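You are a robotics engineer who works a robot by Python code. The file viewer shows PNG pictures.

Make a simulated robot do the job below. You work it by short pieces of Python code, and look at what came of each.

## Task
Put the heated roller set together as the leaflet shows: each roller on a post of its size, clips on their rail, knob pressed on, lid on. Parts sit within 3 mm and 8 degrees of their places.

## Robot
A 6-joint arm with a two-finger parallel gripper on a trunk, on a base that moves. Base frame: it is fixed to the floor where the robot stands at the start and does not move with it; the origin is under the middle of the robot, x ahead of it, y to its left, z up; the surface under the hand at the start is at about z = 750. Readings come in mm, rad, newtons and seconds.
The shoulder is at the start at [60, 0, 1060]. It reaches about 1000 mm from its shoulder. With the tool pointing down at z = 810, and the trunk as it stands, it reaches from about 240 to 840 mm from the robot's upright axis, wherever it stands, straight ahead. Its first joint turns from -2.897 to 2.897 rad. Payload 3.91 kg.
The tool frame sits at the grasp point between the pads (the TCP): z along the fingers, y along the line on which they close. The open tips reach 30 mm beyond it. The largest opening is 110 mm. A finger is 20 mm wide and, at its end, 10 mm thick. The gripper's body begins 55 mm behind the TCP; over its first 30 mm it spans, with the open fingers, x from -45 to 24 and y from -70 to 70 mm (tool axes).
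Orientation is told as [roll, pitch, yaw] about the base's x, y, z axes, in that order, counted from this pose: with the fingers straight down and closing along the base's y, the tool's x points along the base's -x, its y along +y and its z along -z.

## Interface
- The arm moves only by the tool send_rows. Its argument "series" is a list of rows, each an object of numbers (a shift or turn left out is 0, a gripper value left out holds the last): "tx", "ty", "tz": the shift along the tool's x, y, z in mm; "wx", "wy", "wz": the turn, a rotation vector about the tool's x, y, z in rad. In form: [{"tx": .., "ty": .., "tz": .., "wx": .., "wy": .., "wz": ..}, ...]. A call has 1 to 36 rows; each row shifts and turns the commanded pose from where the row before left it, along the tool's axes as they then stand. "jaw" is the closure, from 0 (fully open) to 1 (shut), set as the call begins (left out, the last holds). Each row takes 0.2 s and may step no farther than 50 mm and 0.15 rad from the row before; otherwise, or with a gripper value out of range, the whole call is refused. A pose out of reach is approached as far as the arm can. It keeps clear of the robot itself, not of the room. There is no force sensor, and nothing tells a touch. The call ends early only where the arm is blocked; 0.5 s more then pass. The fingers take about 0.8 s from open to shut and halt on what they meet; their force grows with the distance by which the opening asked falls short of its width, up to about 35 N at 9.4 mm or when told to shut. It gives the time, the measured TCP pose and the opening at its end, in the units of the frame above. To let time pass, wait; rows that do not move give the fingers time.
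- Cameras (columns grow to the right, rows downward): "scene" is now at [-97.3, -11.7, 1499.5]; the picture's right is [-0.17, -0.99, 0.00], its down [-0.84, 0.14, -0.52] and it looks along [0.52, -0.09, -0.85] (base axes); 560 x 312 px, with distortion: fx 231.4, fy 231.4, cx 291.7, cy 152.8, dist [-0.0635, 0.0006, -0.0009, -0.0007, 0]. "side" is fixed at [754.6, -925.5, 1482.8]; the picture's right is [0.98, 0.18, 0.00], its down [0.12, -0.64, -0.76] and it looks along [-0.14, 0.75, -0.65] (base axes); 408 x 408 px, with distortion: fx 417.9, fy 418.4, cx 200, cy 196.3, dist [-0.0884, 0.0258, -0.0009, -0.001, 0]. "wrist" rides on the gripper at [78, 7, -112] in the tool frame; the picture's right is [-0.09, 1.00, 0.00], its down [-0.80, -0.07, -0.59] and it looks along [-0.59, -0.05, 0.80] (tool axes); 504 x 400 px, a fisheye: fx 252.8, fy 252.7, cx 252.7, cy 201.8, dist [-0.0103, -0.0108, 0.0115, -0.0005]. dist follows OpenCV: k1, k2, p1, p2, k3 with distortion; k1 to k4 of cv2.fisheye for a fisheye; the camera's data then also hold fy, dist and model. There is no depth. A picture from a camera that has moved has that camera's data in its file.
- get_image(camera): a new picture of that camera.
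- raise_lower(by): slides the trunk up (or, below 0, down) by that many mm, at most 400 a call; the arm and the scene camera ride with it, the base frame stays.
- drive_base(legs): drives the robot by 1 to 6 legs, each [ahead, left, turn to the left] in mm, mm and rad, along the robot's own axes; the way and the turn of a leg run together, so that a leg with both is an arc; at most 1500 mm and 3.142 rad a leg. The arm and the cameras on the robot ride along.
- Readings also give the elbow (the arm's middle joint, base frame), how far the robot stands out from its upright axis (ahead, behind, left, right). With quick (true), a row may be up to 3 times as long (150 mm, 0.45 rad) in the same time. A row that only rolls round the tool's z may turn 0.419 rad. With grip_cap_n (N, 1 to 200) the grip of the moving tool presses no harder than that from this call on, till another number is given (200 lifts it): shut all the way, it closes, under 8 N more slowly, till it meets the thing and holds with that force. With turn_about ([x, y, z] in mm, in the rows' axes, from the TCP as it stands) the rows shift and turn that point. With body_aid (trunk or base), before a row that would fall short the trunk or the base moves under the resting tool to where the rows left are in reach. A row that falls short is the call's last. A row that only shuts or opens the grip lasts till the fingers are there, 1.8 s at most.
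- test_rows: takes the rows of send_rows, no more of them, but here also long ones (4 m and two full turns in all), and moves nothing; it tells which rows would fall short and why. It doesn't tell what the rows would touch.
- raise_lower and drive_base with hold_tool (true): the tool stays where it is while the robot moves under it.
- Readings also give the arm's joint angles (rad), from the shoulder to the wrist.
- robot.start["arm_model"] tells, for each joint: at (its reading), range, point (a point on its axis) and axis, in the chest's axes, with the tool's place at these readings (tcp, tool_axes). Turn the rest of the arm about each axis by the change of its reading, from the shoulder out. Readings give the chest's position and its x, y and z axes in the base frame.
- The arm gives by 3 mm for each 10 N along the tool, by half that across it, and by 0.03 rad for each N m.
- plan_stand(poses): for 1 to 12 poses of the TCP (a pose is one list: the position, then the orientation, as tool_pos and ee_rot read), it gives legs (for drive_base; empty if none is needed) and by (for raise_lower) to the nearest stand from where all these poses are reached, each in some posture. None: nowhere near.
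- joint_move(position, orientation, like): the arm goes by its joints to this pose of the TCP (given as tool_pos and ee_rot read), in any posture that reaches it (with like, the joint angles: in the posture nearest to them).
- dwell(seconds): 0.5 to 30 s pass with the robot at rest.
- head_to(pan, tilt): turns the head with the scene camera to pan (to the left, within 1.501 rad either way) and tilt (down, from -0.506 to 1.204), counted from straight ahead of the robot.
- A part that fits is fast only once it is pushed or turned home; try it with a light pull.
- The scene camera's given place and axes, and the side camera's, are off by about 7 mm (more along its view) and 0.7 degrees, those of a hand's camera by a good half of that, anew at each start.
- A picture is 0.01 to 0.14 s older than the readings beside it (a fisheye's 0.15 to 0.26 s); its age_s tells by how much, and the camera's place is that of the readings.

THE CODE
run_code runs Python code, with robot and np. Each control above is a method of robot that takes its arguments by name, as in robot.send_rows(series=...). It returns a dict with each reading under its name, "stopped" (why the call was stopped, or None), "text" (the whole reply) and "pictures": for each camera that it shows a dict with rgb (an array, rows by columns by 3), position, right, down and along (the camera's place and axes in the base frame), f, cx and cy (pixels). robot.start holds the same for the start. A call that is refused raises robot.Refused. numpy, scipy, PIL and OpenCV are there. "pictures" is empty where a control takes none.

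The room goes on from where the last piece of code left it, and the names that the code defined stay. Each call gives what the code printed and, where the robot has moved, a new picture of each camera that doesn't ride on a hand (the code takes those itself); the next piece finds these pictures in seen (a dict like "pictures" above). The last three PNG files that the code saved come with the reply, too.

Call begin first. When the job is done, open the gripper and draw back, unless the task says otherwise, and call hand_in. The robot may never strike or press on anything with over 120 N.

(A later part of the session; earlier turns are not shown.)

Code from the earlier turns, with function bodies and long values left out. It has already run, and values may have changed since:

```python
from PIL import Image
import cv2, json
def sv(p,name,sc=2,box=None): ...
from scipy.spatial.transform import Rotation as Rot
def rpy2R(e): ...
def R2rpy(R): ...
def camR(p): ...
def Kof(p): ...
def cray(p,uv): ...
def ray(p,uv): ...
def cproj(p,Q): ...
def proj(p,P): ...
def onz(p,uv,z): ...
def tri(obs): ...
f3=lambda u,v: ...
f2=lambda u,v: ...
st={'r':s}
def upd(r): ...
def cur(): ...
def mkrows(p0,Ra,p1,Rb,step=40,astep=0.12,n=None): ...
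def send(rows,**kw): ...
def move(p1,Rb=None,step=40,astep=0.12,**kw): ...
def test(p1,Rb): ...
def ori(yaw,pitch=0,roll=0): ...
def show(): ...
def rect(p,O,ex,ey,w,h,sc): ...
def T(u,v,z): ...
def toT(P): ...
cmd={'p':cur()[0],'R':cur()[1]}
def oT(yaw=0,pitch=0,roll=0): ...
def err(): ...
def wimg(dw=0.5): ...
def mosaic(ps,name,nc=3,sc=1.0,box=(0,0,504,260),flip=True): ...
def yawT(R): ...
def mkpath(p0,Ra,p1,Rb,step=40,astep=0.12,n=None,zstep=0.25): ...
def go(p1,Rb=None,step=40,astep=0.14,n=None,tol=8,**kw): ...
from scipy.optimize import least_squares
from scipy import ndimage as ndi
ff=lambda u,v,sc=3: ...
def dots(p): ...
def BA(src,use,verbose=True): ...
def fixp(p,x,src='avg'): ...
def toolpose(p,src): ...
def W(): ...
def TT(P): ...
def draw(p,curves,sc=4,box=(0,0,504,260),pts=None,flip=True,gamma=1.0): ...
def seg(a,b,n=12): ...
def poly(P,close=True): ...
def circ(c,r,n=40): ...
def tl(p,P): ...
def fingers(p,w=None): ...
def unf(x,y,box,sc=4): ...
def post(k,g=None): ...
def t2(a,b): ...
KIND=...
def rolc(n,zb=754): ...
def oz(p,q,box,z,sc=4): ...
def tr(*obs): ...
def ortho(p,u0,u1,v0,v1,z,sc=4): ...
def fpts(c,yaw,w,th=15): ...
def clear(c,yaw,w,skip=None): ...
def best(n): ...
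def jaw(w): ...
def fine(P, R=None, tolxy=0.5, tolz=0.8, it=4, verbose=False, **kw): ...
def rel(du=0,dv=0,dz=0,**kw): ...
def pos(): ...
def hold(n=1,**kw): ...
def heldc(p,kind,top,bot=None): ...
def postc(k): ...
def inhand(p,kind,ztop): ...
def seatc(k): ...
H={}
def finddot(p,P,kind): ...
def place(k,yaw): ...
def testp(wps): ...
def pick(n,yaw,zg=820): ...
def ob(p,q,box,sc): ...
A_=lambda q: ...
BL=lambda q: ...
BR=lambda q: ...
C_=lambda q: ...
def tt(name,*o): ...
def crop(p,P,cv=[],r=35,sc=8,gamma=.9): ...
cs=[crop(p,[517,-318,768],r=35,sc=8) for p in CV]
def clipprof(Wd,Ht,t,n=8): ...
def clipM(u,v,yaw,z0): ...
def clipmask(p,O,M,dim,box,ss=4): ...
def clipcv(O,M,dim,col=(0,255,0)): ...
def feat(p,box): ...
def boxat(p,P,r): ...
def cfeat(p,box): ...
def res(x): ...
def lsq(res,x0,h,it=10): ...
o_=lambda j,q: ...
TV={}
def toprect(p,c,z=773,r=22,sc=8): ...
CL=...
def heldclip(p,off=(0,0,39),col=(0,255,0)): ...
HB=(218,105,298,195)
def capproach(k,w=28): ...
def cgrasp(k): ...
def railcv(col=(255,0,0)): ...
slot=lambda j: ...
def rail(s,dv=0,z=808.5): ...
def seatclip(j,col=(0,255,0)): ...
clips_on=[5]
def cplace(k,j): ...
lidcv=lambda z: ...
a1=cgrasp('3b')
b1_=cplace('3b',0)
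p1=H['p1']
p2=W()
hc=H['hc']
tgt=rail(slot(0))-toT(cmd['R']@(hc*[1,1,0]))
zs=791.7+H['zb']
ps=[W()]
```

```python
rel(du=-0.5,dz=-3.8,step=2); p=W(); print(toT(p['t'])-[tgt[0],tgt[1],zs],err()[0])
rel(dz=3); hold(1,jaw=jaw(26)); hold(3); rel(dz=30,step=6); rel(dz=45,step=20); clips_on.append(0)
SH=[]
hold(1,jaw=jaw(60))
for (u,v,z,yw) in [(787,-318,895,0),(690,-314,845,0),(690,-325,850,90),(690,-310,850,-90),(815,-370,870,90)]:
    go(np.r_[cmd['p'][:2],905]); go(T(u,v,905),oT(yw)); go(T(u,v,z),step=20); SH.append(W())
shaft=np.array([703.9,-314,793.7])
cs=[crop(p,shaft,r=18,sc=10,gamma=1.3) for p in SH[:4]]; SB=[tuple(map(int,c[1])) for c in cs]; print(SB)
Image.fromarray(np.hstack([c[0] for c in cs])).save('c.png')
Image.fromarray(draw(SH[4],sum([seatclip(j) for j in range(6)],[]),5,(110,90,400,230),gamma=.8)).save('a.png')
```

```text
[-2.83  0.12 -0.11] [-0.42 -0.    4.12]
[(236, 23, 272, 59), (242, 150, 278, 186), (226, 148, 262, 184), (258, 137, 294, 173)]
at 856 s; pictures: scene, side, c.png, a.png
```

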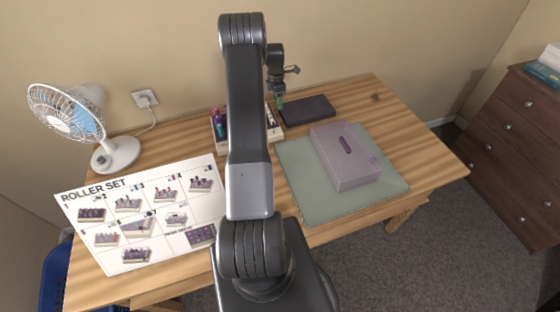

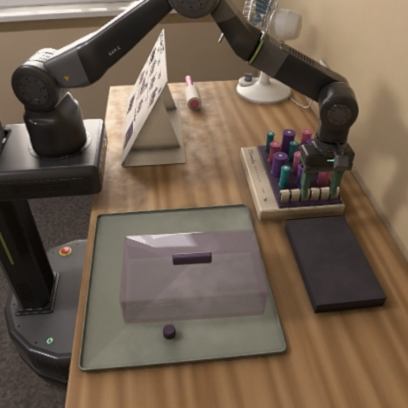

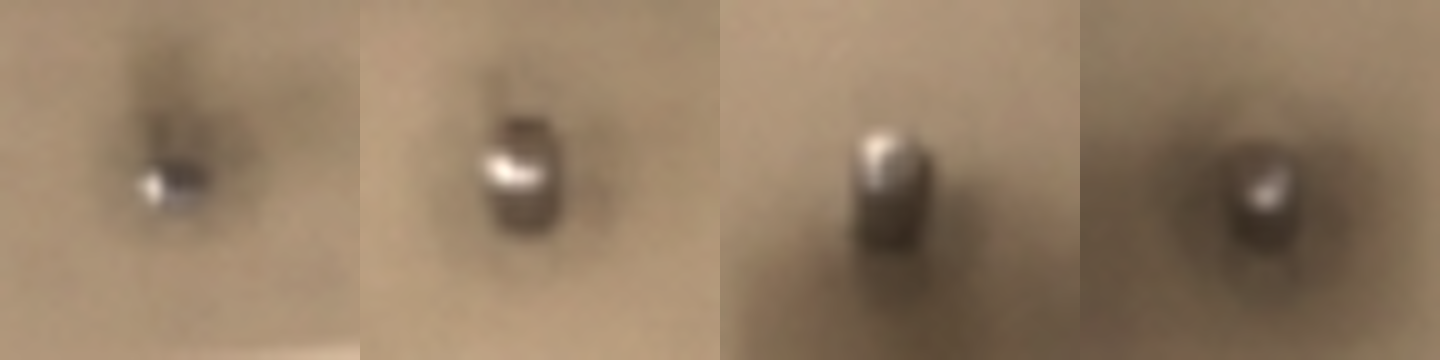

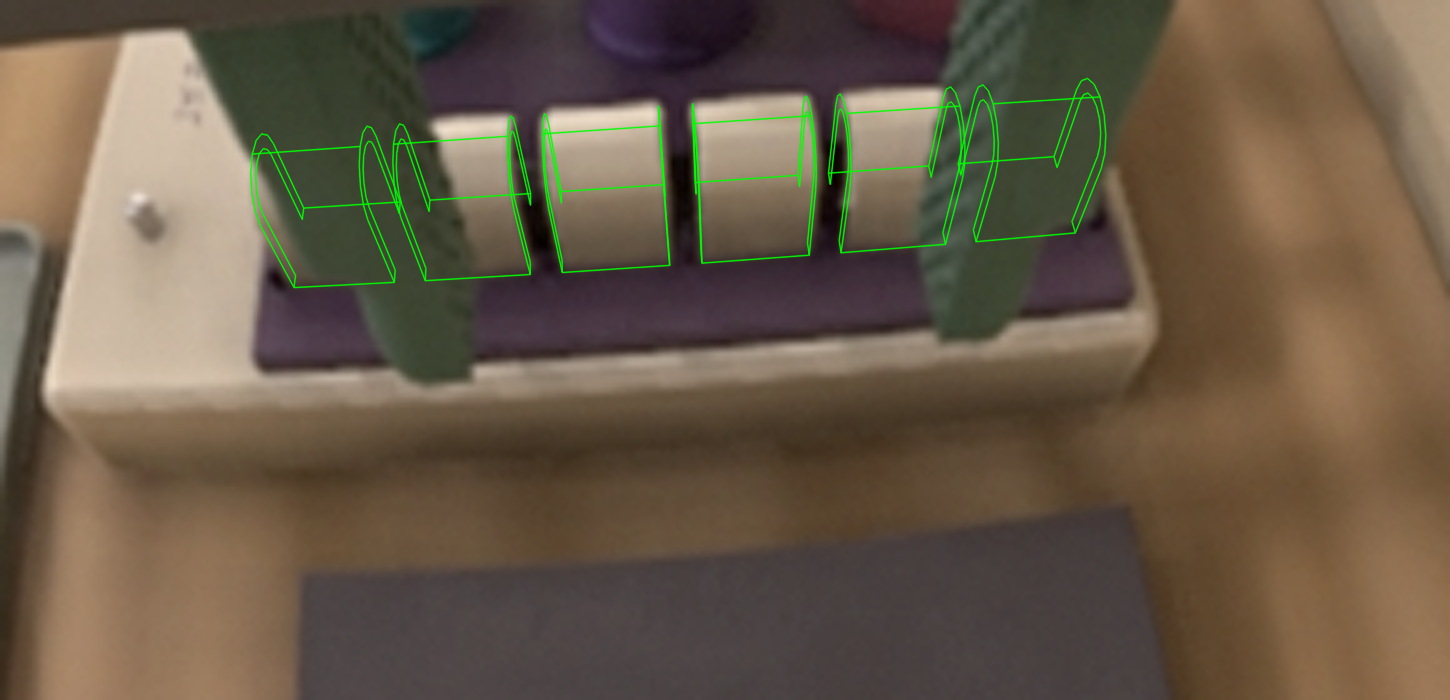

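```python
tt('shaft mid',*[ob(SH[i],q,SB[i],10) for i,q in enumerate([(175,187),(163,177),(171,191),(185,196)])])
tt('shaft mid',*[ob(SH[i],q,SB[i],10) for i,q in enumerate([(175,187),(163,177),(171,191),(185,196)])],ob(SH[4],(145,217),(110,90,400,230),5))
go(np.r_[cmd['p'][:2],920]); go(T(440,-660,920),oT(90),jaw=jaw(40))
KV=[]
go(T(440.7,-665,830),step=15); KV.append(W())
go(T(440.7,-665,900),step=15); go(T(425,-690,900),oT(0)); go(T(425,-690,830),step=15); KV.append(W())
KN=np.array([440.7,-651.5,754])
def kcv(c,h=16,r=12): return [TT(circ(c+[0,0,h],r)),(TT(circ(c,r)),(255,255,0))]
Image.fromarray(np.hstack([crop(p,KN+[0,0,8],kcv(KN),r=30,sc=8,gamma=.7)[0] for p in KV+[TV['k']]])).save('a.png')
```

```text
shaft mid [ 703.45 -313.75  791.66] [ 0.5  0.8 -0.5 -1.  -0.1  0.5 -0.1  0.6]
shaft mid [ 703.56 -313.78  791.27] [ 0.5  0.9 -0.5 -1.2 -0.3  0.3 -0.   0.4  0.2  0.2]
at 868 s; pictures: scene, side, a.png
```

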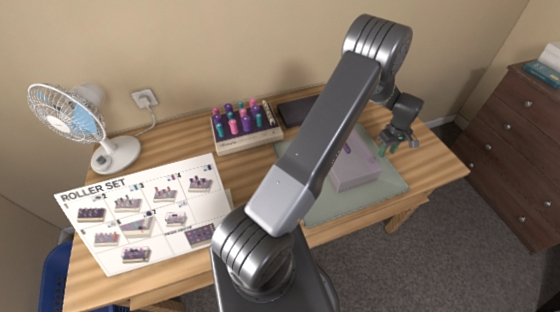

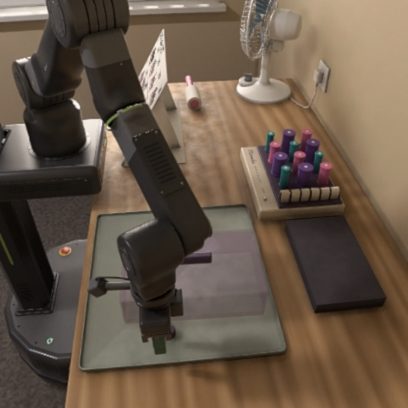

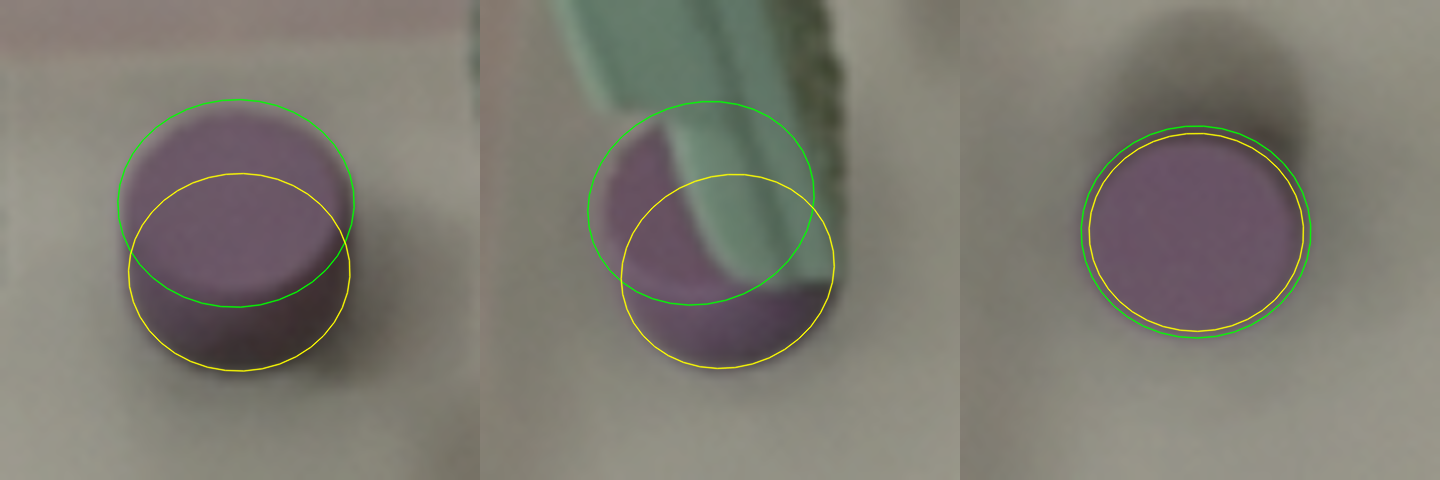

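```python
go(T(425,-690,900),step=20); go(T(KN[0],KN[1]-.5,900),oT(90),jaw=jaw(38))
fine([KN[0],KN[1],865],tolxy=1.5,tolz=3,it=2,step=20)
fine([KN[0],KN[1],810],tolxy=1.0,tolz=2,it=2,step=10)
e=fine([KN[0],KN[1],788.5],tolxy=0.8,tolz=1,it=3,step=6); p1=W(); print(e,toT(p1['t'])-KN)
hold(1,jaw=1.0,grip_cap_n=30); hold(3); p2=W(); print(toT(p2['t'])-KN,st['r']['opening']); zb=toT(p2['t'])[2]-754
rel(dz=80,step=10); go(T(KN[0],KN[1],910)); p3=W(); print(st['r']['opening'])
hk=((TT(KN)[0]-p2['t'])@p2['Rt']); print(hk)
def hkcv(p,h): return [tl(p,circ(np.array(h)-[0,0,16],11.5)),(tl(p,circ(np.array(h),12)),(255,255,0))]
Image.fromarray(np.hstack([draw(p1,kcv(KN),7,HB,gamma=.7),draw(p2,hkcv(p2,[0,0.3,zb]),7,HB,gamma=.7),draw(p3,hkcv(p3,[0,0.3,zb]),7,HB,gamma=.7)])).save('a.png')
```

```text
[ 0.09 -0.44  0.4 ] [ 0.42 -0.19 34.72]
[-0.3  -0.32 35.  ] 24.5
24.5
[-0.12 -0.43 35.  ]
at 884 s; pictures: scene, side, a.png
```

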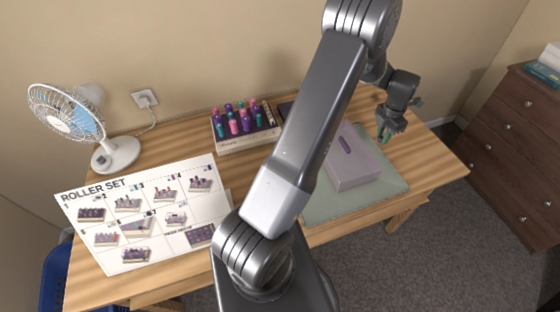

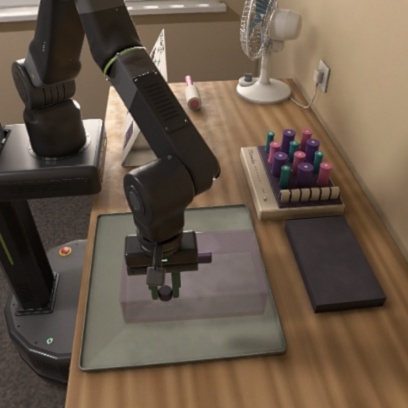

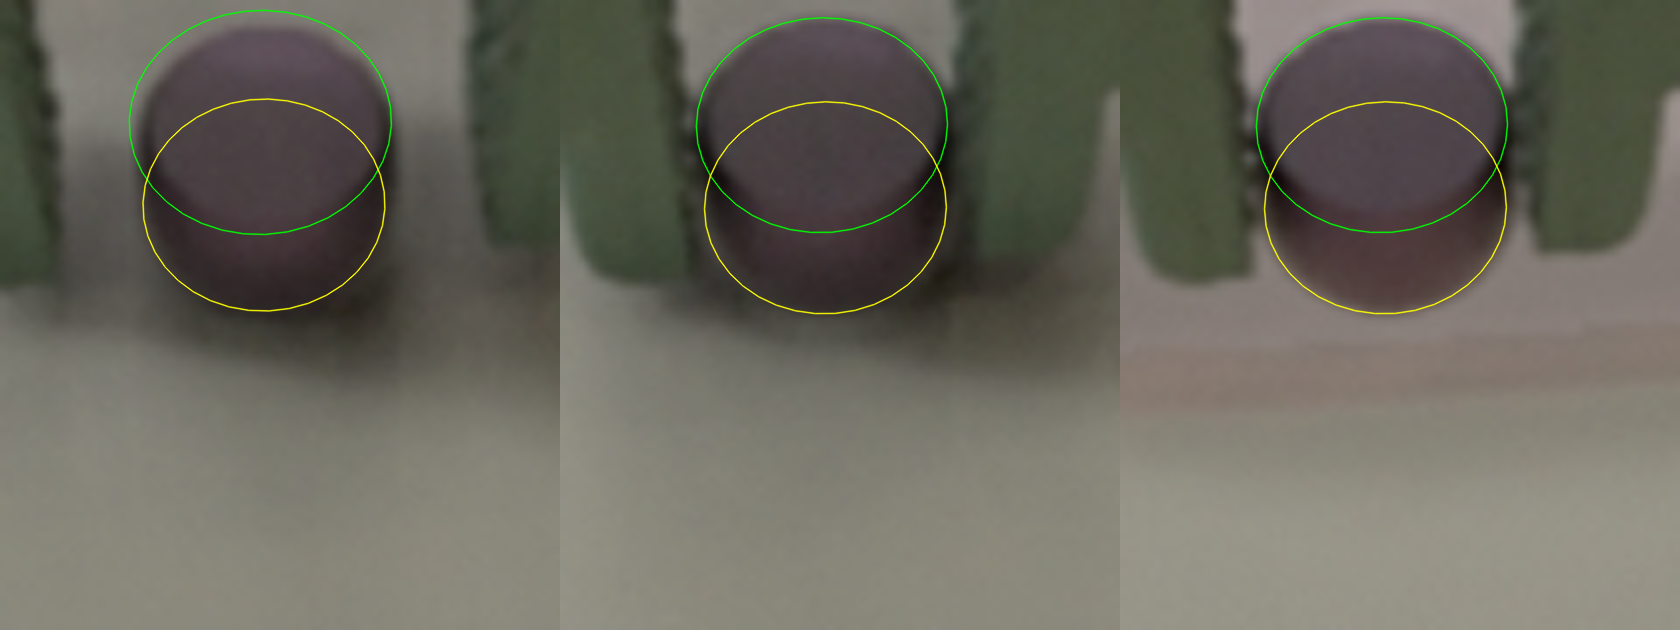

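```python
hk=np.array([0,0.3,35.]); R=oT(0); SHF=np.array([703.5,-313.8,0]); tgt=SHF-toT(R@(hk*[1,1,0]))
go(T(600,-420,920),oT(20)); go(T(tgt[0],tgt[1],920),R)
fine([tgt[0],tgt[1],872],tolxy=1,tolz=2,it=3,step=12); pA=W()
fine([tgt[0],tgt[1],835.5],tolxy=.6,tolz=1,it=4,step=8); pB=W(); print(toT(pB['t'])-tgt)
def oo(p,z=787): return ortho(p,672,740,-362,-262,z,8)
scv=[(TT(circ(SHF+[0,0,z],2.8)),(0,255,0)) for z in (787,795)]
Image.fromarray(np.vstack([np.hstack([oo(pA),oo(pB)]),np.hstack([crop(p,SHF+[0,0,790],scv,r=40,sc=10)[0] for p in (pA,pB)])])).save('a.png')
```

```text
[  0.62   0.18 835.91]
at 896 s; pictures: scene, side, a.png
```

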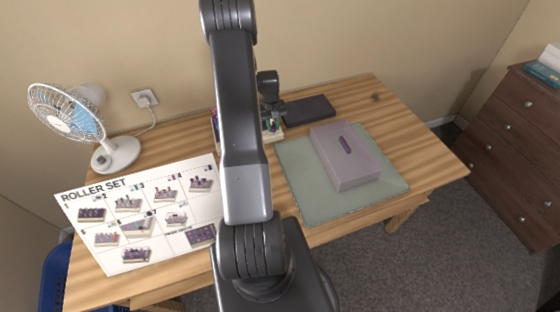

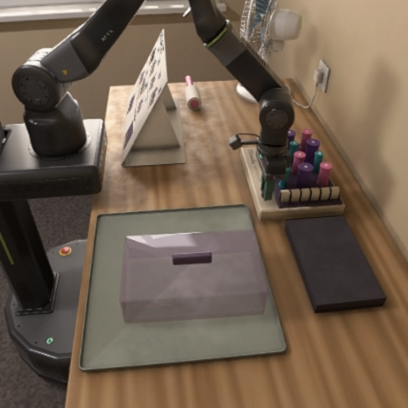

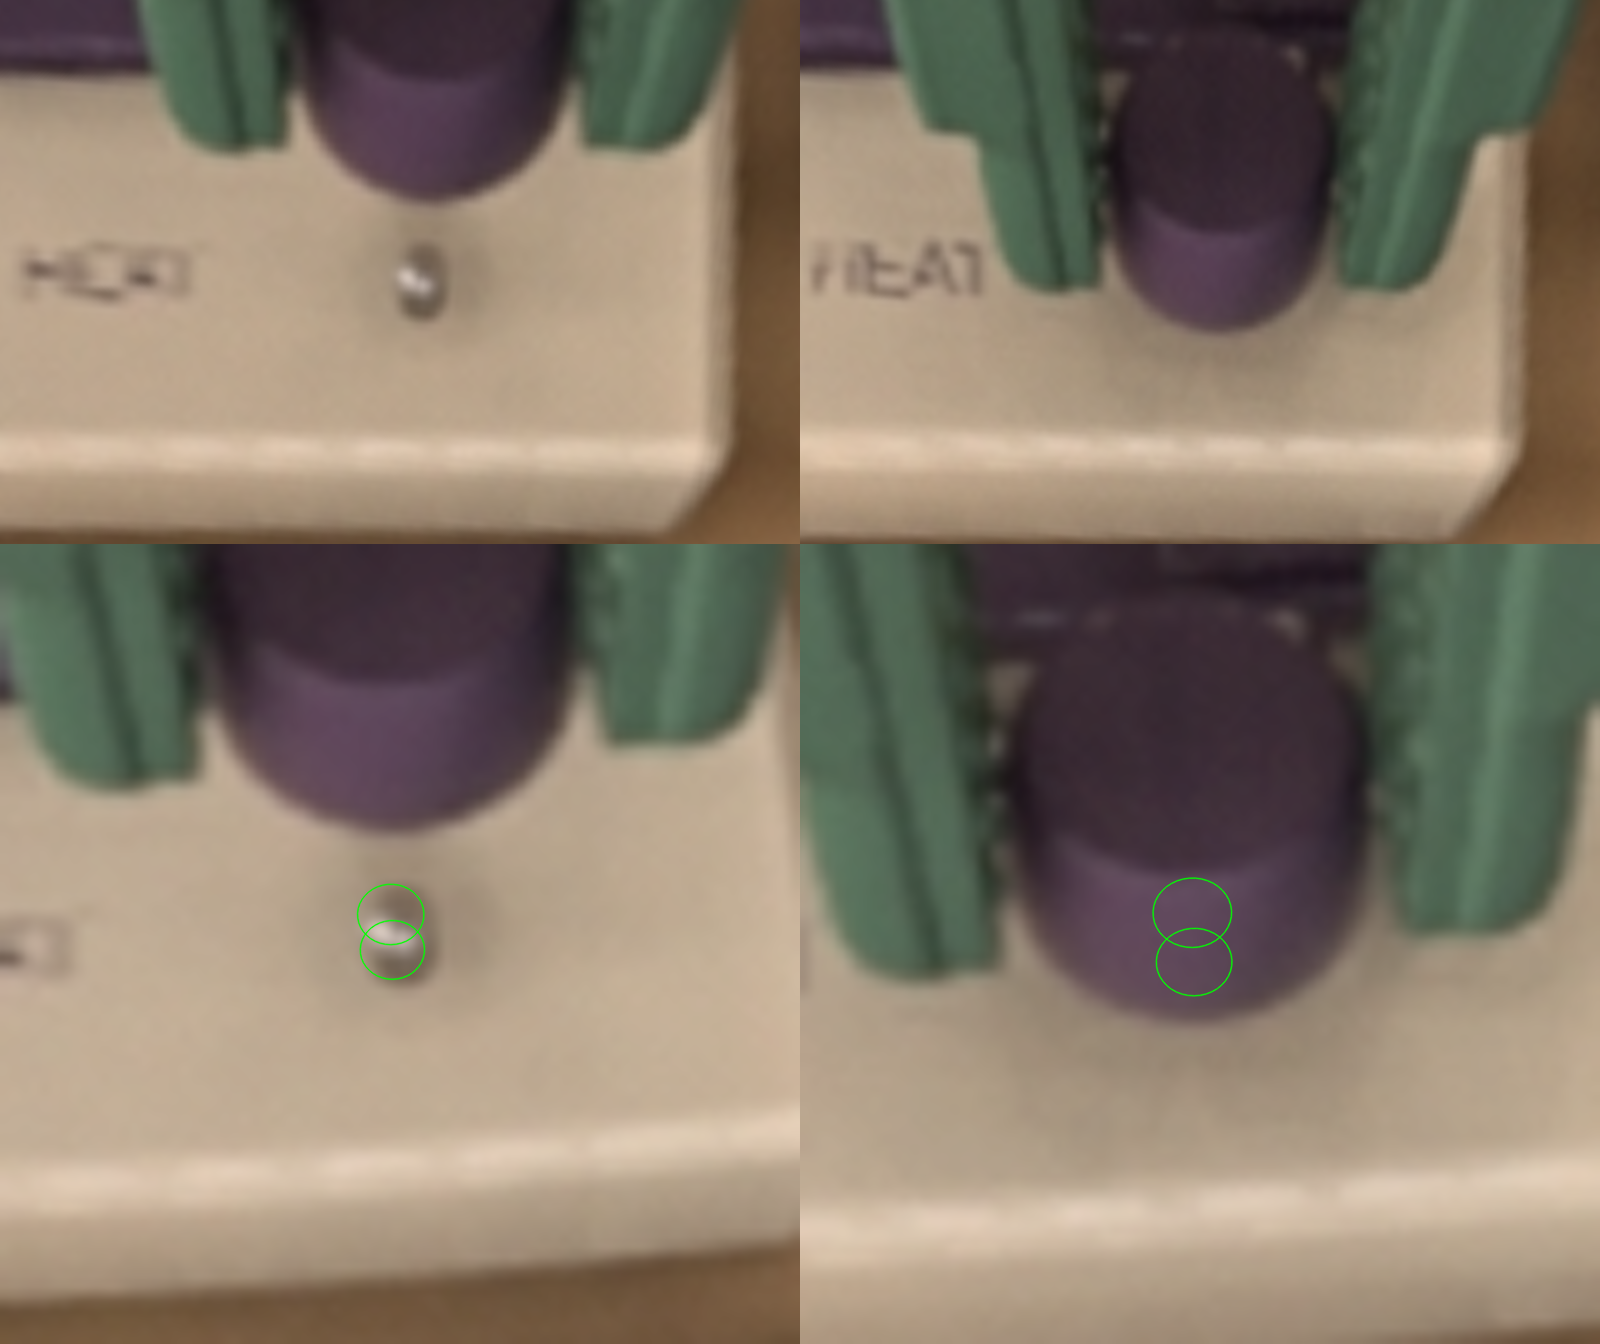

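```python
ps=[]
for i,dz in enumerate((-4,-3,-3,-3,-3)):
    rel(du=-0.5 if i==0 else 0,dz=dz,step=1.5); p=W(); e=err()[0]; ps.append(p); print(toT(p['t'])-tgt-[0,0,35],e)
    if e[2]>4.5: break
Image.fromarray(np.hstack([draw(p,hkcv(p,hk),4,(218,95,298,195),gamma=.8) for p in ps])).save('a.png')
```

```text
[ -1.01   0.12 797.3 ] [ 0.44 -0.2   1.92]
[  0.02   0.17 793.92] [ 1.84 -0.41  1.32]
[ -0.51  -0.4  791.45] [ 0.94 -0.97  2.22]
[ -0.79   0.59 787.41] [0.58 0.28 0.52]
[ -0.69  -0.32 785.22] [ 0.84 -0.95  1.72]
at 902 s; pictures: scene, side, a.png
```

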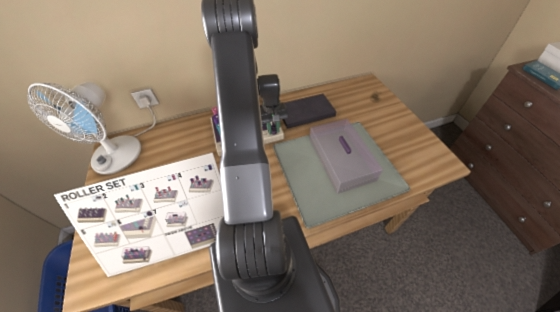

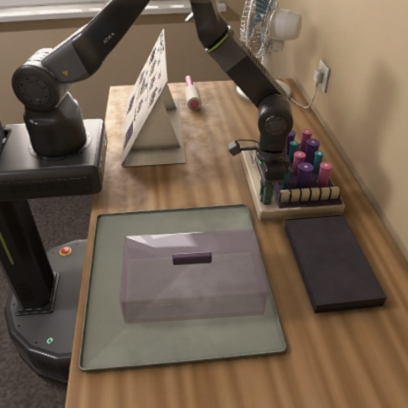

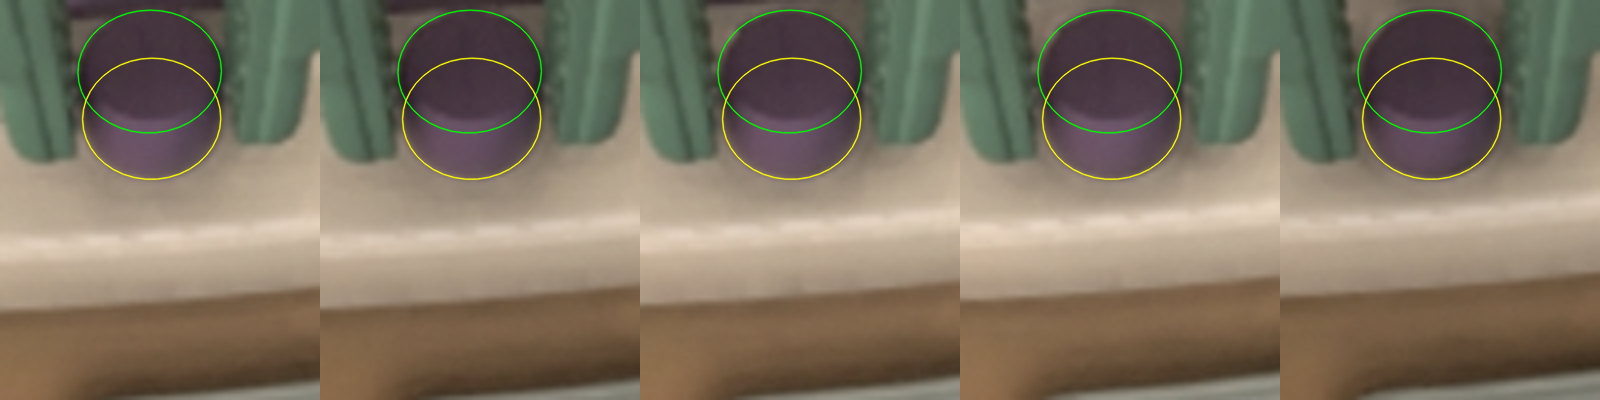

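```python
ps=[]
for i in range(5):
    rel(dz=-2,step=1); p=W(); e=err()[0]; ps.append(p); print(toT(p['t'])-tgt-[0,0,35],e,st['r']['joint angles'])
    if e[2]>8: break
Image.fromarray(np.hstack([draw(p,hkcv(p,hk),4,(218,95,298,195),gamma=.8) for p in ps])).save('a.png')
```

```text
[ -0.57  -0.25 785.33] [ 0.97 -0.88  3.82] [0.227, 1.03, 0.0, 1.361, 0.005, 0.749, -0.225]
[ -0.57  -0.23 785.32] [ 0.97 -0.88  5.82] [0.227, 1.031, 0.0, 1.358, 0.003, 0.75, -0.225]
[ -0.58  -0.23 785.29] [ 0.97 -0.88  7.82] [0.225, 1.033, 0.0, 1.358, 0.0, 0.749, -0.22]
Traceback (most recent call last):
  File "code55", line 4, in <module>
    rel(dz=-2,step=1); p=W(); e=err()[0]; ps.append(p); print(toT(p['t'])-tgt-[0,0,35],e,st['r']['joint angles'])
    ~~~^^^^^^^^^^^^^^
  File "code17", line 32, in rel
    def rel(du=0,dv=0,dz=0,**kw): return go(cmd['p']+T(du,dv,dz),**kw)
                                         ~~^^^^^^^^^^^^^^^^^^^^^^^^^^^
  File "code9", line 25, in go
    if np.linalg.norm(e)>tol or np.linalg.norm(a)>3: raise RuntimeError('off %s %s '%(e,a)+r['text'])
                                                     ^^^^^^^^^^^^^^^^^^^^^^^^^^^^^^^^^^^^^^^^^^^^^^^^
RuntimeError: off [ 0.99 -0.78  9.72] [ 0.   -0.06  0.12] time: 905.7
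tool_pos: [763.6, -101.7, 820.2]
ee_rot: [0.0, -0.001, 0.29]
opening: 24.5
joint angles: [0.225, 1.033, 0.0, 1.358, -0.002, 0.749, -0.218]
elbow: [550.1, -52.8, 1324.9]
joints allow a turn about the tool's z of: [3.142, -2.793]
trunk travel left (down, up): [-475.0, 65.0]
robot x, y, heading: [148.8, -92.8, 0.295]
stands out: [653.0, 280.0, 280.0, 280.0]
chest position: [147.8, -91.8, 1059.5]
chest axes: [[0.9574, 0.2887, 0.0], [-0.2887, 0.9574, 0.0], [0.0, 0.0, 1.0]]
head pan, tilt: [-0.351, 0.902]
at 906 s; pictures: scene, side
```

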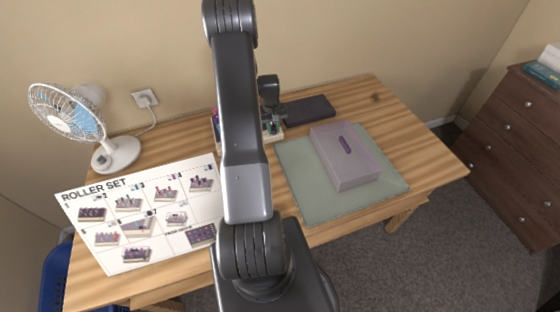

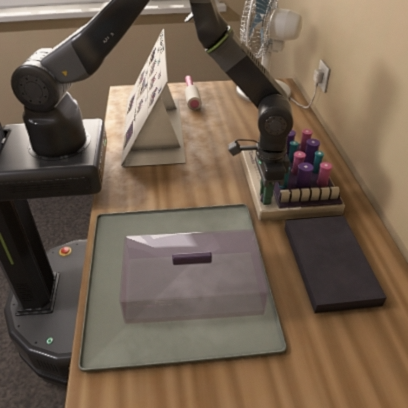

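```python
rel(dz=8,step=2); p0=W(); print(toT(p0['t'])-tgt-[0,0,35],err()[0])
hold(1,jaw=jaw(32)); hold(3); hold(1,jaw=1.0,grip_cap_n=2); hold(8); p1=W(); print(st['r']['opening'],toT(p1['t'])-tgt-[0,0,35])
ps=[p0,p1]
for i in range(2):
    rel(dz=2.5,step=1); p=W(); ps.append(p); print(st['r']['opening'],toT(p['t'])-tgt-[0,0,35],err()[0])
Image.fromarray(np.hstack([draw(p,hkcv(p,hk),5,(218,95,298,195),gamma=.8) for p in ps])).save('a.png')
```

```text
[ -0.23   0.03 785.26] [ 1.08 -0.5   2.02]
25.6 [ -1.99  -0.5  785.74]
25.6 [ -2.01  -0.52 785.73] [-1.07 -1.42  0.22]
25.9 [ -0.99  -0.74 788.5 ] [ 0.11 -1.67 -0.18]
at 916 s; pictures: scene, side, a.png
```

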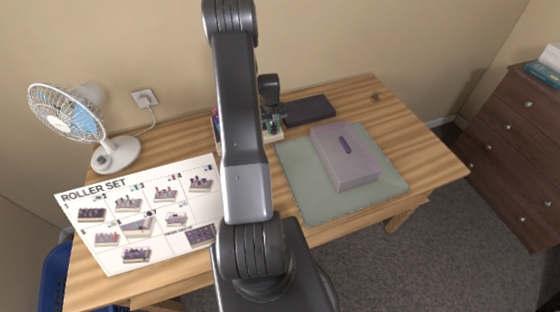

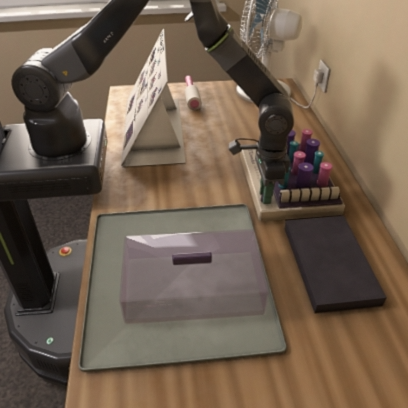

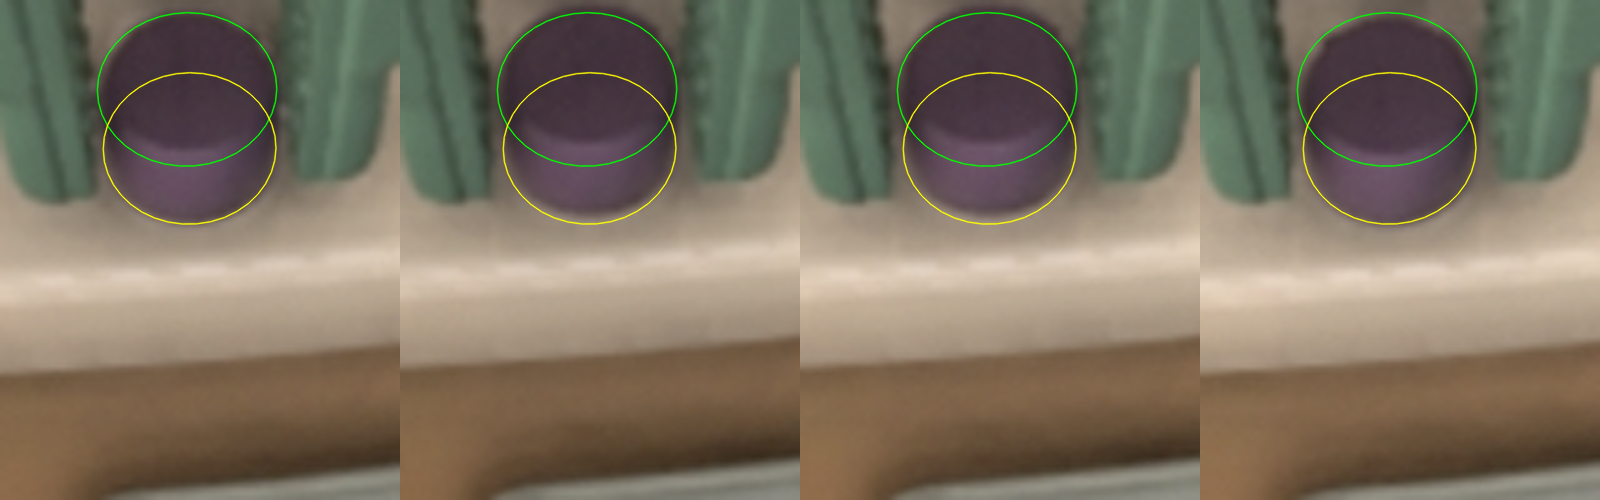

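```python
ps=[]
for i in range(2):
    rel(dz=2.5,step=1); p=W(); ps.append(p); print(st['r']['opening'],toT(p['t'])-tgt-[0,0,35],err()[0])
hold(1,jaw=jaw(40),grip_cap_n=30); hold(3); rel(dz=25,step=6); ps.append(W())
Image.fromarray(np.hstack([draw(p,kcv(SHF+[0,0,785.8]),6,(218,85,298,195),gamma=.8) for p in ps])).save('a.png')
go(np.r_[cmd['p'][:2],930],step=20); hold(1,jaw=0.0)
LV=[]
for (u,v,z,yw) in [(580,-537,930,0),(497,-620,930,-90),(497,-455,930,90),(720,-537,900,0),(440,-537,900,0),(497,-530,900,-90),(497,-545,900,90)]:
    go(T(u,v,z),oT(yw)); LV.append(W())
Image.fromarray(np.vstack([np.hstack([ortho(LV[i],330,670,-650,-420,z,2.2) for i in (0,1,2)]) for z in (828,754)])).save('b.png')
```

```text
25.9 [ -0.5   -0.19 790.52] [ 0.61 -0.67 -0.18]
23.7 [ -0.48  -0.72 794.01] [ 0.88 -1.17  0.62]
at 951 s; pictures: scene, side, a.png, b.png
```

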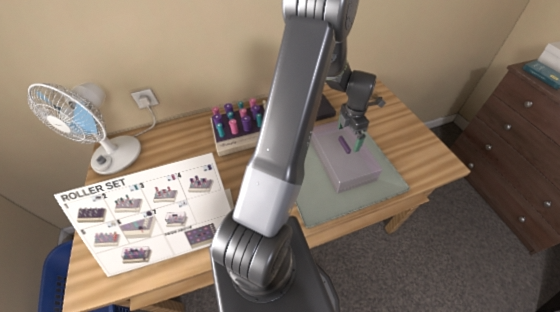

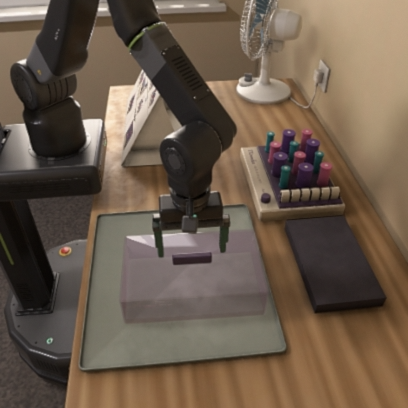

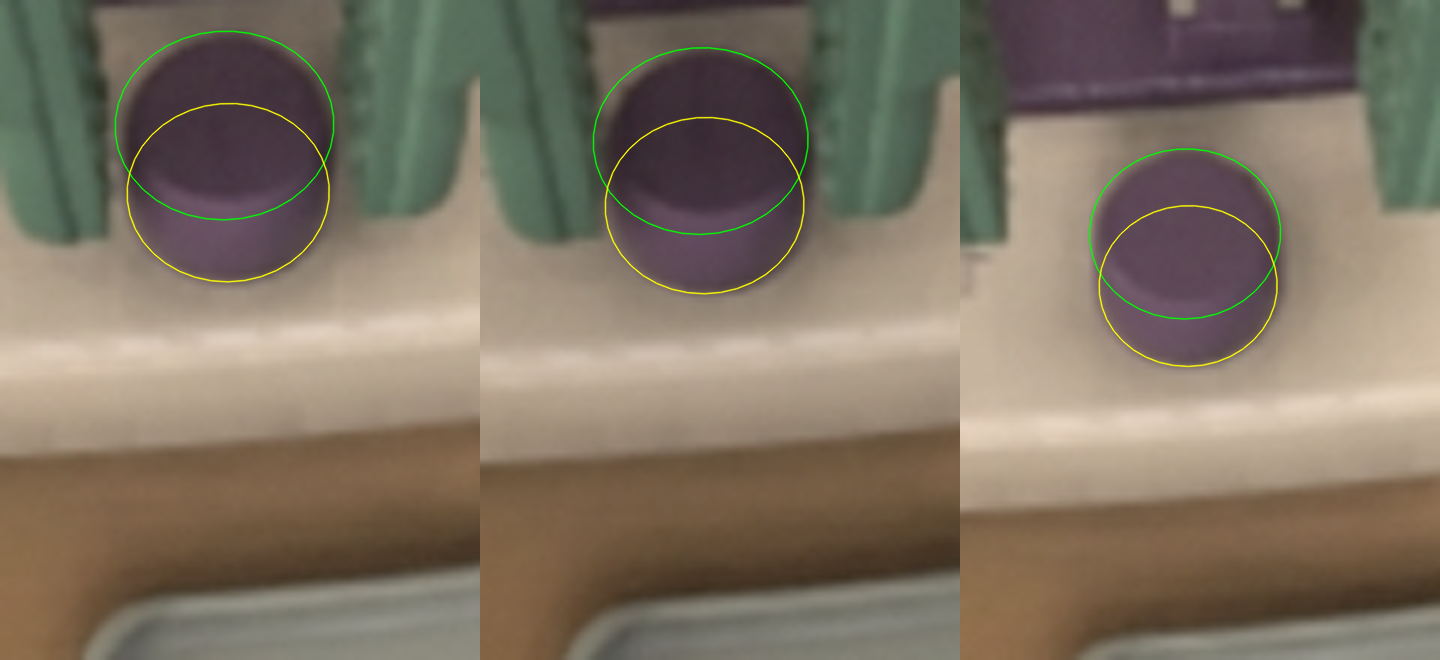

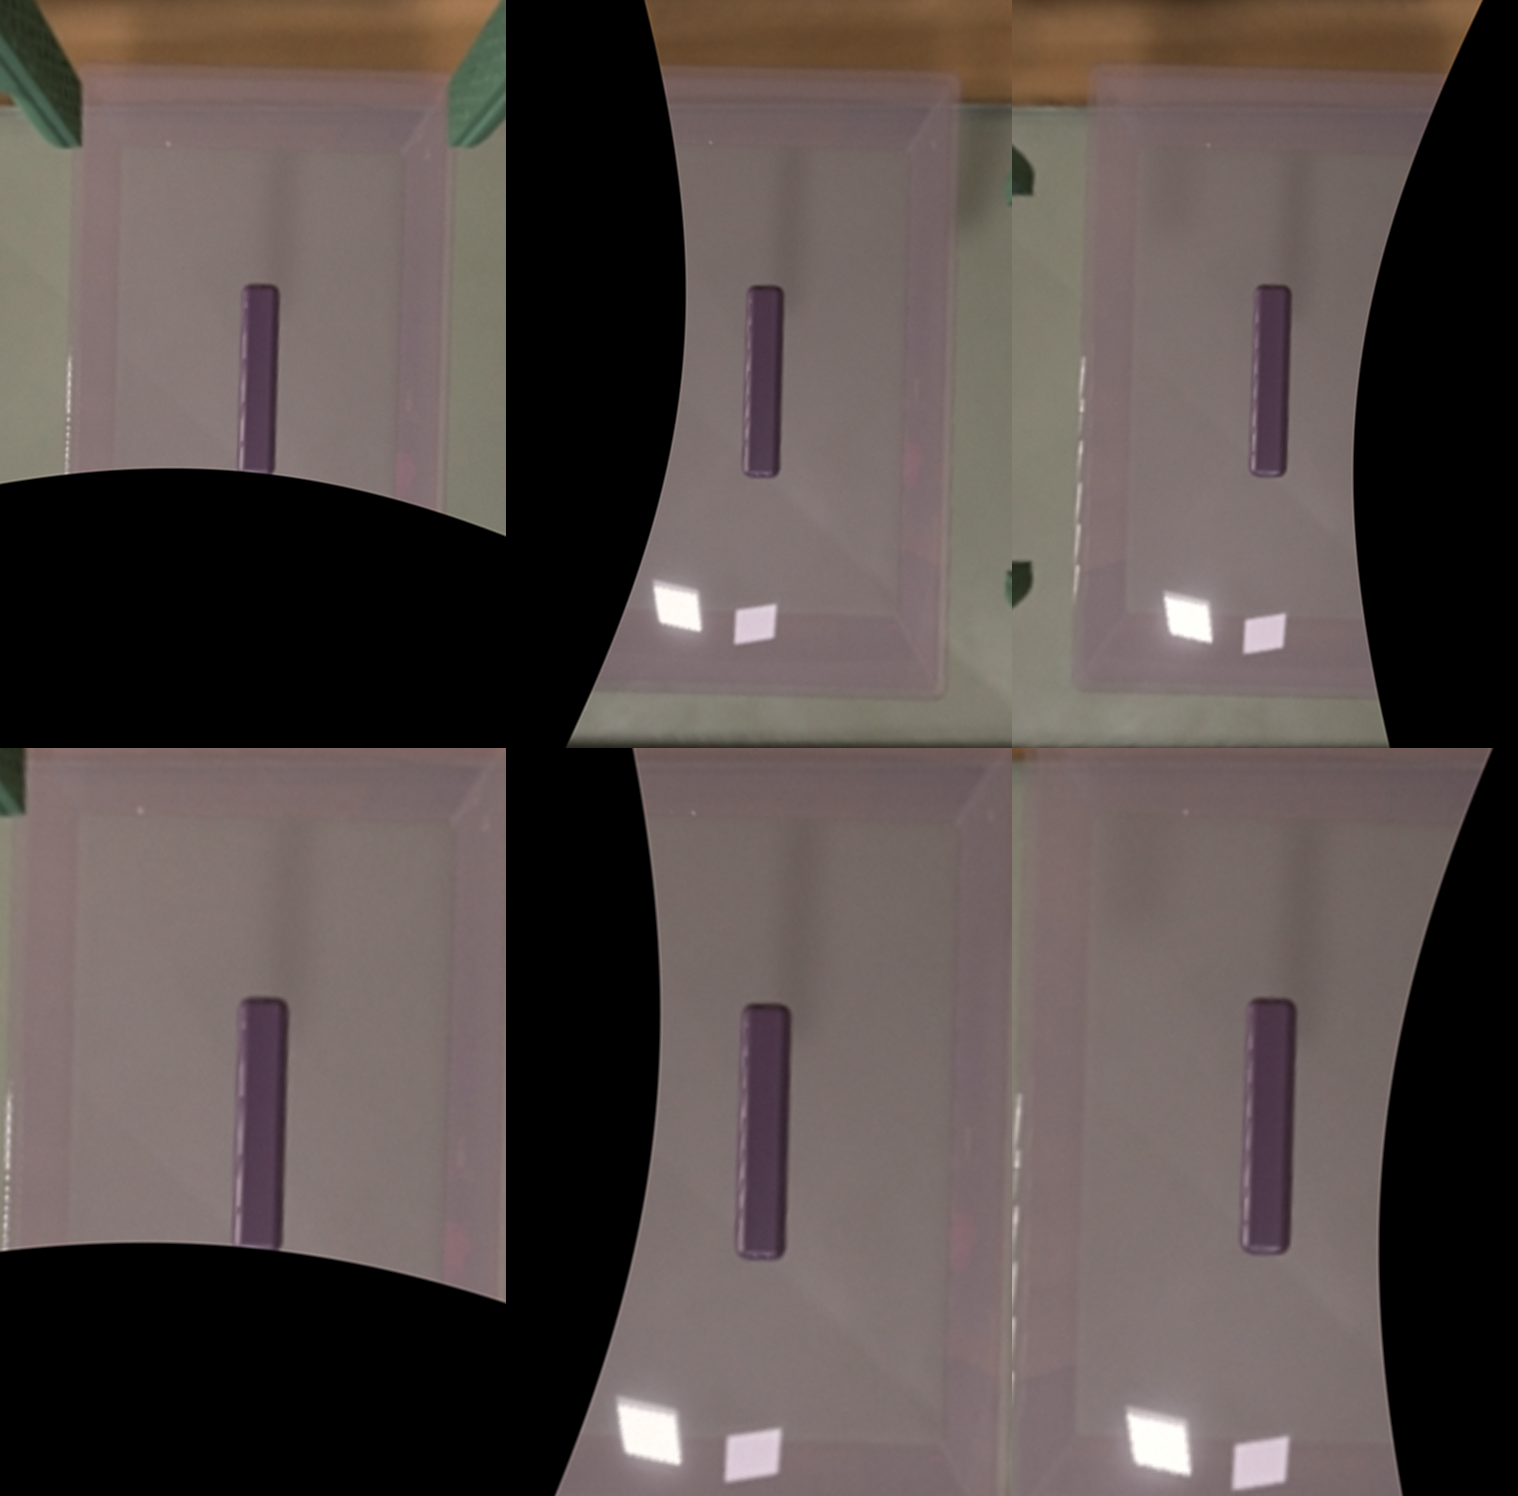

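```python
go(T(600,-450,930),oT(30))
DV=[]
for (u,v,z,yw) in [(816,-130,905,0),(816,-290,905,0),(850,-265,905,90),(890,-200,905,90),(770,-265,905,90),(790,-150,905,-90),(890,-290,905,-90),(890,-155,905,-90),(740,-210,930,0)]:
    go(T(u,v,z),oT(yw)); DV.append(W()); print(toT(DV[-1]['position']),st['r']['joint angles'])
mosaic(DV,'m.png',3,1.05)
```

```text
[ 730.78 -126.69 1025.89] [-0.096, 1.018, 0.0, 1.051, 0.003, 1.073, 0.099]
[ 731.12 -287.19 1025.08] [0.154, 1.059, 0.0, 0.963, 0.003, 1.121, -0.148]
[ 845.1  -348.96 1025.36] [0.106, 1.117, 0.0, 0.838, 0.0, 1.187, -1.672]
[ 885.4  -284.2  1025.62] [0.012, 1.192, 0.0, 0.675, 0.0, 1.274, -1.576]
[ 765.07 -349.16 1023.87] [0.124, 0.963, 0.0, 1.173, 0.0, 1.005, -1.688]
[ 793.05  -66.31 1024.83] [-0.068, 0.97, 0.0, 1.154, 0.0, 1.018, 1.646]
[ 892.49 -206.55 1026.06] [0.138, 1.227, 0.0, 0.597, 0.0, 1.316, 1.44]
[ 890.84  -70.64 1026.81] [-0.054, 1.176, 0.0, 0.707, 0.0, 1.258, 1.63]
[ 655.23 -205.42 1051.06] [0.031, 0.852, 0.0, 1.316, -0.002, 0.97, -0.023]
at 979 s; pictures: scene, side, m.png
```

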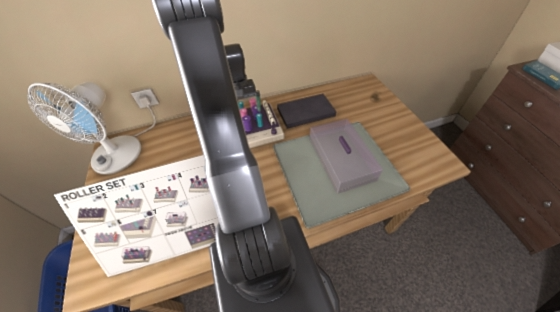

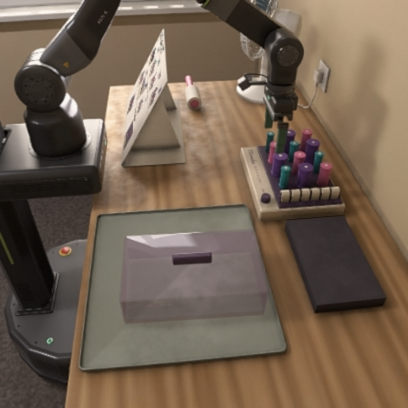

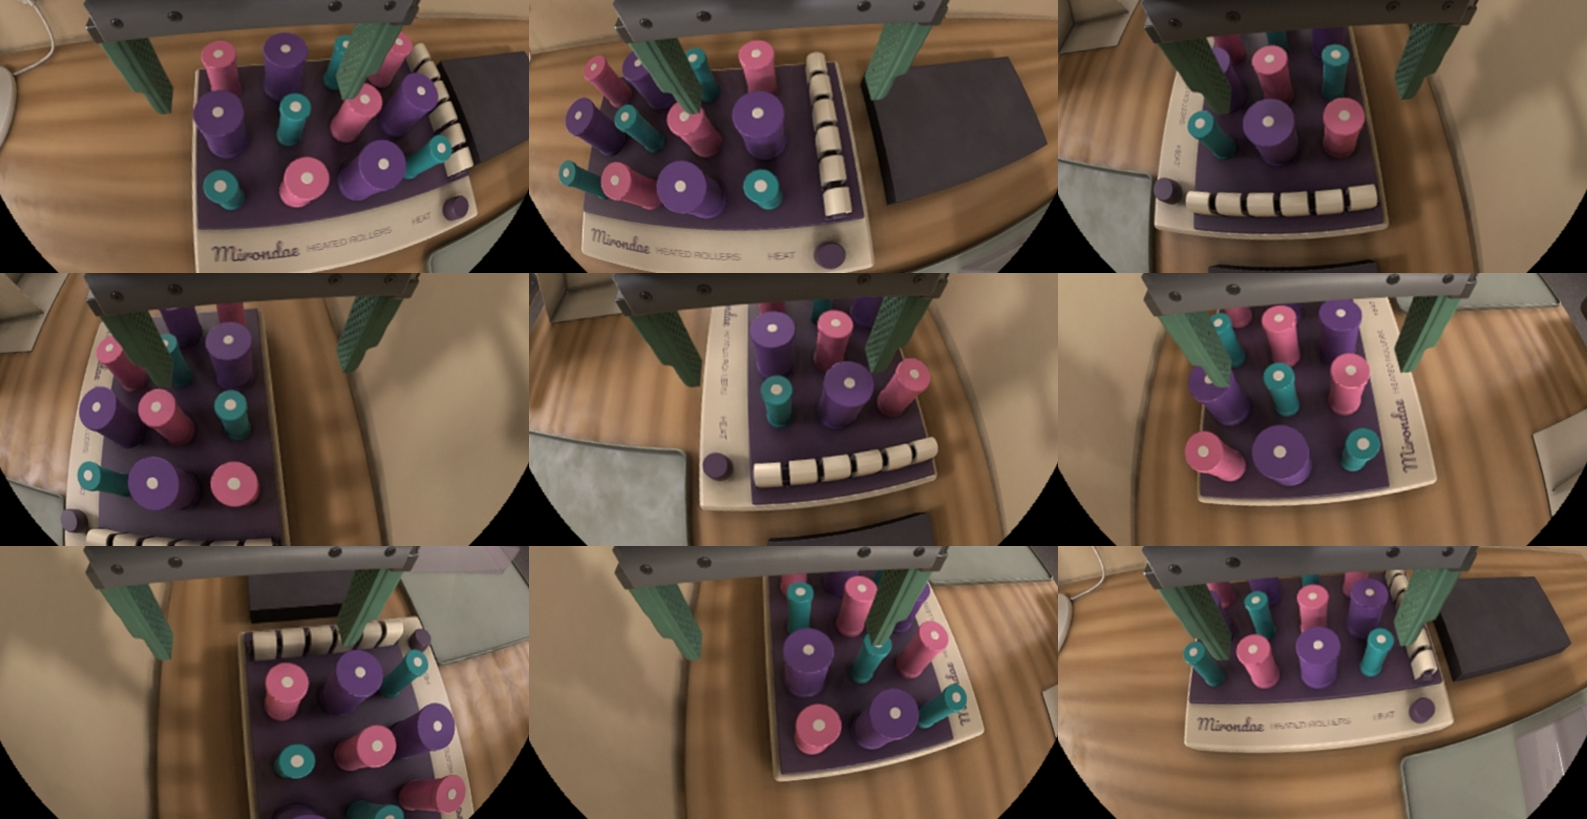

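```python
KS=sorted(KIND); ob2=[]
for i,p in enumerate(DV):
    ds=dots(p)
    for k in KS:
        q=proj(p,TT(post(k)*[1,1,0]+[0,0,851.8]))[0]; c=[(np.hypot(d[1]-q[0],d[2]-q[1]),d) for d in ds if d[0]==KIND[k]]
        if c and min(c)[0]<5: ob2.append((i,KS.index(k),np.array(min(c)[1][1:3])))
def adj(p,d):
    q=dict(p); M=Rot.from_rotvec(d[3:]).as_matrix(); q['position']=p['t']+d[:3]+M@(p['position']-p['t']); q['t']=p['t']+d[:3]; q['Rt']=M@p['Rt']
    q['right'],q['down'],q['along']=(M@camR(p)).T; return q
def res(x):
    X=x[:36].reshape(12,3); D=x[36:].reshape(-1,6); ps=[adj(p,d) for p,d in zip(DV,D)]
    return np.r_[np.ravel([proj(ps[i],TT(X[k]))[0]-q for i,k,q in ob2])/.15,(D[:,:3]/.5).ravel(),(D[:,3:]/.002).ravel()]
f=least_squares(res,np.r_[np.ravel([post(k)*[1,1,0]+[0,0,851.8] for k in KS]),np.zeros(6*len(DV))],loss='soft_l1',x_scale='jac')
DOT=f.x[:36].reshape(12,3); DVa=[adj(p,d) for p,d in zip(DV,f.x[36:].reshape(-1,6))]
print(len(ob2),np.std(f.fun[:2*len(ob2)])*.15)
for k,d in zip(KS,DOT): print(k,KIND[k],d-post(k)*[1,1,0])
DC=np.array([814.8,-210.2]); DA=np.radians(-.5)
def dk(a,b,z=791): return np.array([DC[0]+a*np.cos(DA)-b*np.sin(DA),DC[1]+a*np.sin(DA)+b*np.cos(DA),z])
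def samp(p,P):
    q=proj(p,TT(P)); return np.stack([ndi.map_coordinates(p['rgb'][...,c].astype(float),[q[:,1],q[:,0]],order=1) for c in range(3)],1),q
def edge(p,side,t,z=789):
    # profile going outwards over the deck edge
    s_=np.arange(-6,6.01,.1); pr=[]
    for tt_ in np.linspace(t-6,t+6,7):
        P=[dk(-82-x,tt_,z) if side=='F' else dk(82+x,tt_,z) if side=='B' else dk(tt_,138.5+x,z) if side=='L' else dk(tt_,-138.5-x,z) for x in s_]
        a,q=samp(p,P); pr.append(a[:,1])
    pr=np.mean(pr,0); g=np.gradient(ndi.gaussian_filter1d(pr,3)); i=np.argmax(g); j=i+np.argmin(g[i:])
    return round(s_[i],2),round(s_[j],2),round(g[i]*10)
for nm,i,side,ts in [('F',0,'F',(120,80,40,0)),('F',1,'F',(40,0,-40,-80)),('B',3,'B',(-80,-40,0,40)),('B',6,'B',(-100,-60,-20,10)),('B',7,'B',(125,90,50)),('L',5,'L',(-70,-30,10,60)),('L',7,'L',(-20,20,60)),('R',2,'R',(-70,-30,10,60)),('R',4,'R',(-70,-30,10,60))]:
    print(nm,i,[(t,)+tuple(float(a) for a in edge(DVa[i],side,t)) for t in ts])
```

```text
64 0.2602422090019722
(0, 0) t [ -0.76  -0.77 852.83]
(0, 1) p [ -0.29  -1.16 852.87]
(0, 2) v [ -0.13  -1.26 852.64]
(0, 3) t [  0.22  -0.46 852.65]
(1, 0) v [ -0.29  -0.22 852.75]
(1, 1) t [ -0.6   -0.95 852.64]
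(1, 2) p [ -0.87  -0.31 852.67]
(1, 3) v [ -0.7   -0.49 852.56]
(2, 0) p [-269.07    6.46 1050.48]
(2, 1) v [ -0.1   -0.96 852.68]
(2, 2) t [  0.2   -0.5  852.65]
(2, 3) p [ -0.2    0.06 852.52]
F 0 [(120, 1.7, 6.0, 29.0), (80, 1.2, 6.0, 29.0), (40, 1.0, 6.0, 33.0), (0, 0.7, 6.0, 36.0)]
F 1 [(40, 0.8, 6.0, 31.0), (0, 0.6, 6.0, 37.0), (-40, 0.7, 6.0, 33.0), (-80, 0.2, 6.0, 33.0)]
B 3 [(-80, 5.1, 6.0, 14.0), (-40, 5.2, 6.0, 14.0), (0, 5.3, 6.0, 11.0), (40, 5.3, 6.0, 12.0)]
B 6 [(-100, 2.5, 6.0, 10.0), (-60, 2.3, 6.0, 11.0), (-20, 5.3, 6.0, 14.0), (10, 4.9, 6.0, 15.0)]
B 7 [(125, 1.4, 6.0, 12.0), (90, 1.6, 6.0, 15.0), (50, 5.0, 6.0, 12.0)]
L 5 [(-70, 2.0, 5.5, 35.0), (-30, 0.7, 5.6, 33.0), (10, 1.1, 5.6, 30.0), (60, 1.1, 5.7, 31.0)]
L 7 [(-20, 2.3, 5.5, 33.0), (20, 2.6, 5.6, 33.0), (60, 2.6, 5.6, 27.0)]
R 2 [(-70, 1.0, 5.6, 42.0), (-30, 0.8, 5.6, 40.0), (10, 0.6, 5.5, 42.0), (60, 0.3, 5.5, 40.0)]
R 4 [(-70, 0.7, 5.6, 48.0), (-30, 0.6, 5.5, 48.0), (10, 0.4, 5.5, 45.0), (60, 0.1, 5.5, 40.0)]
at 979 s; pictures: none, as the robot has not moved
```

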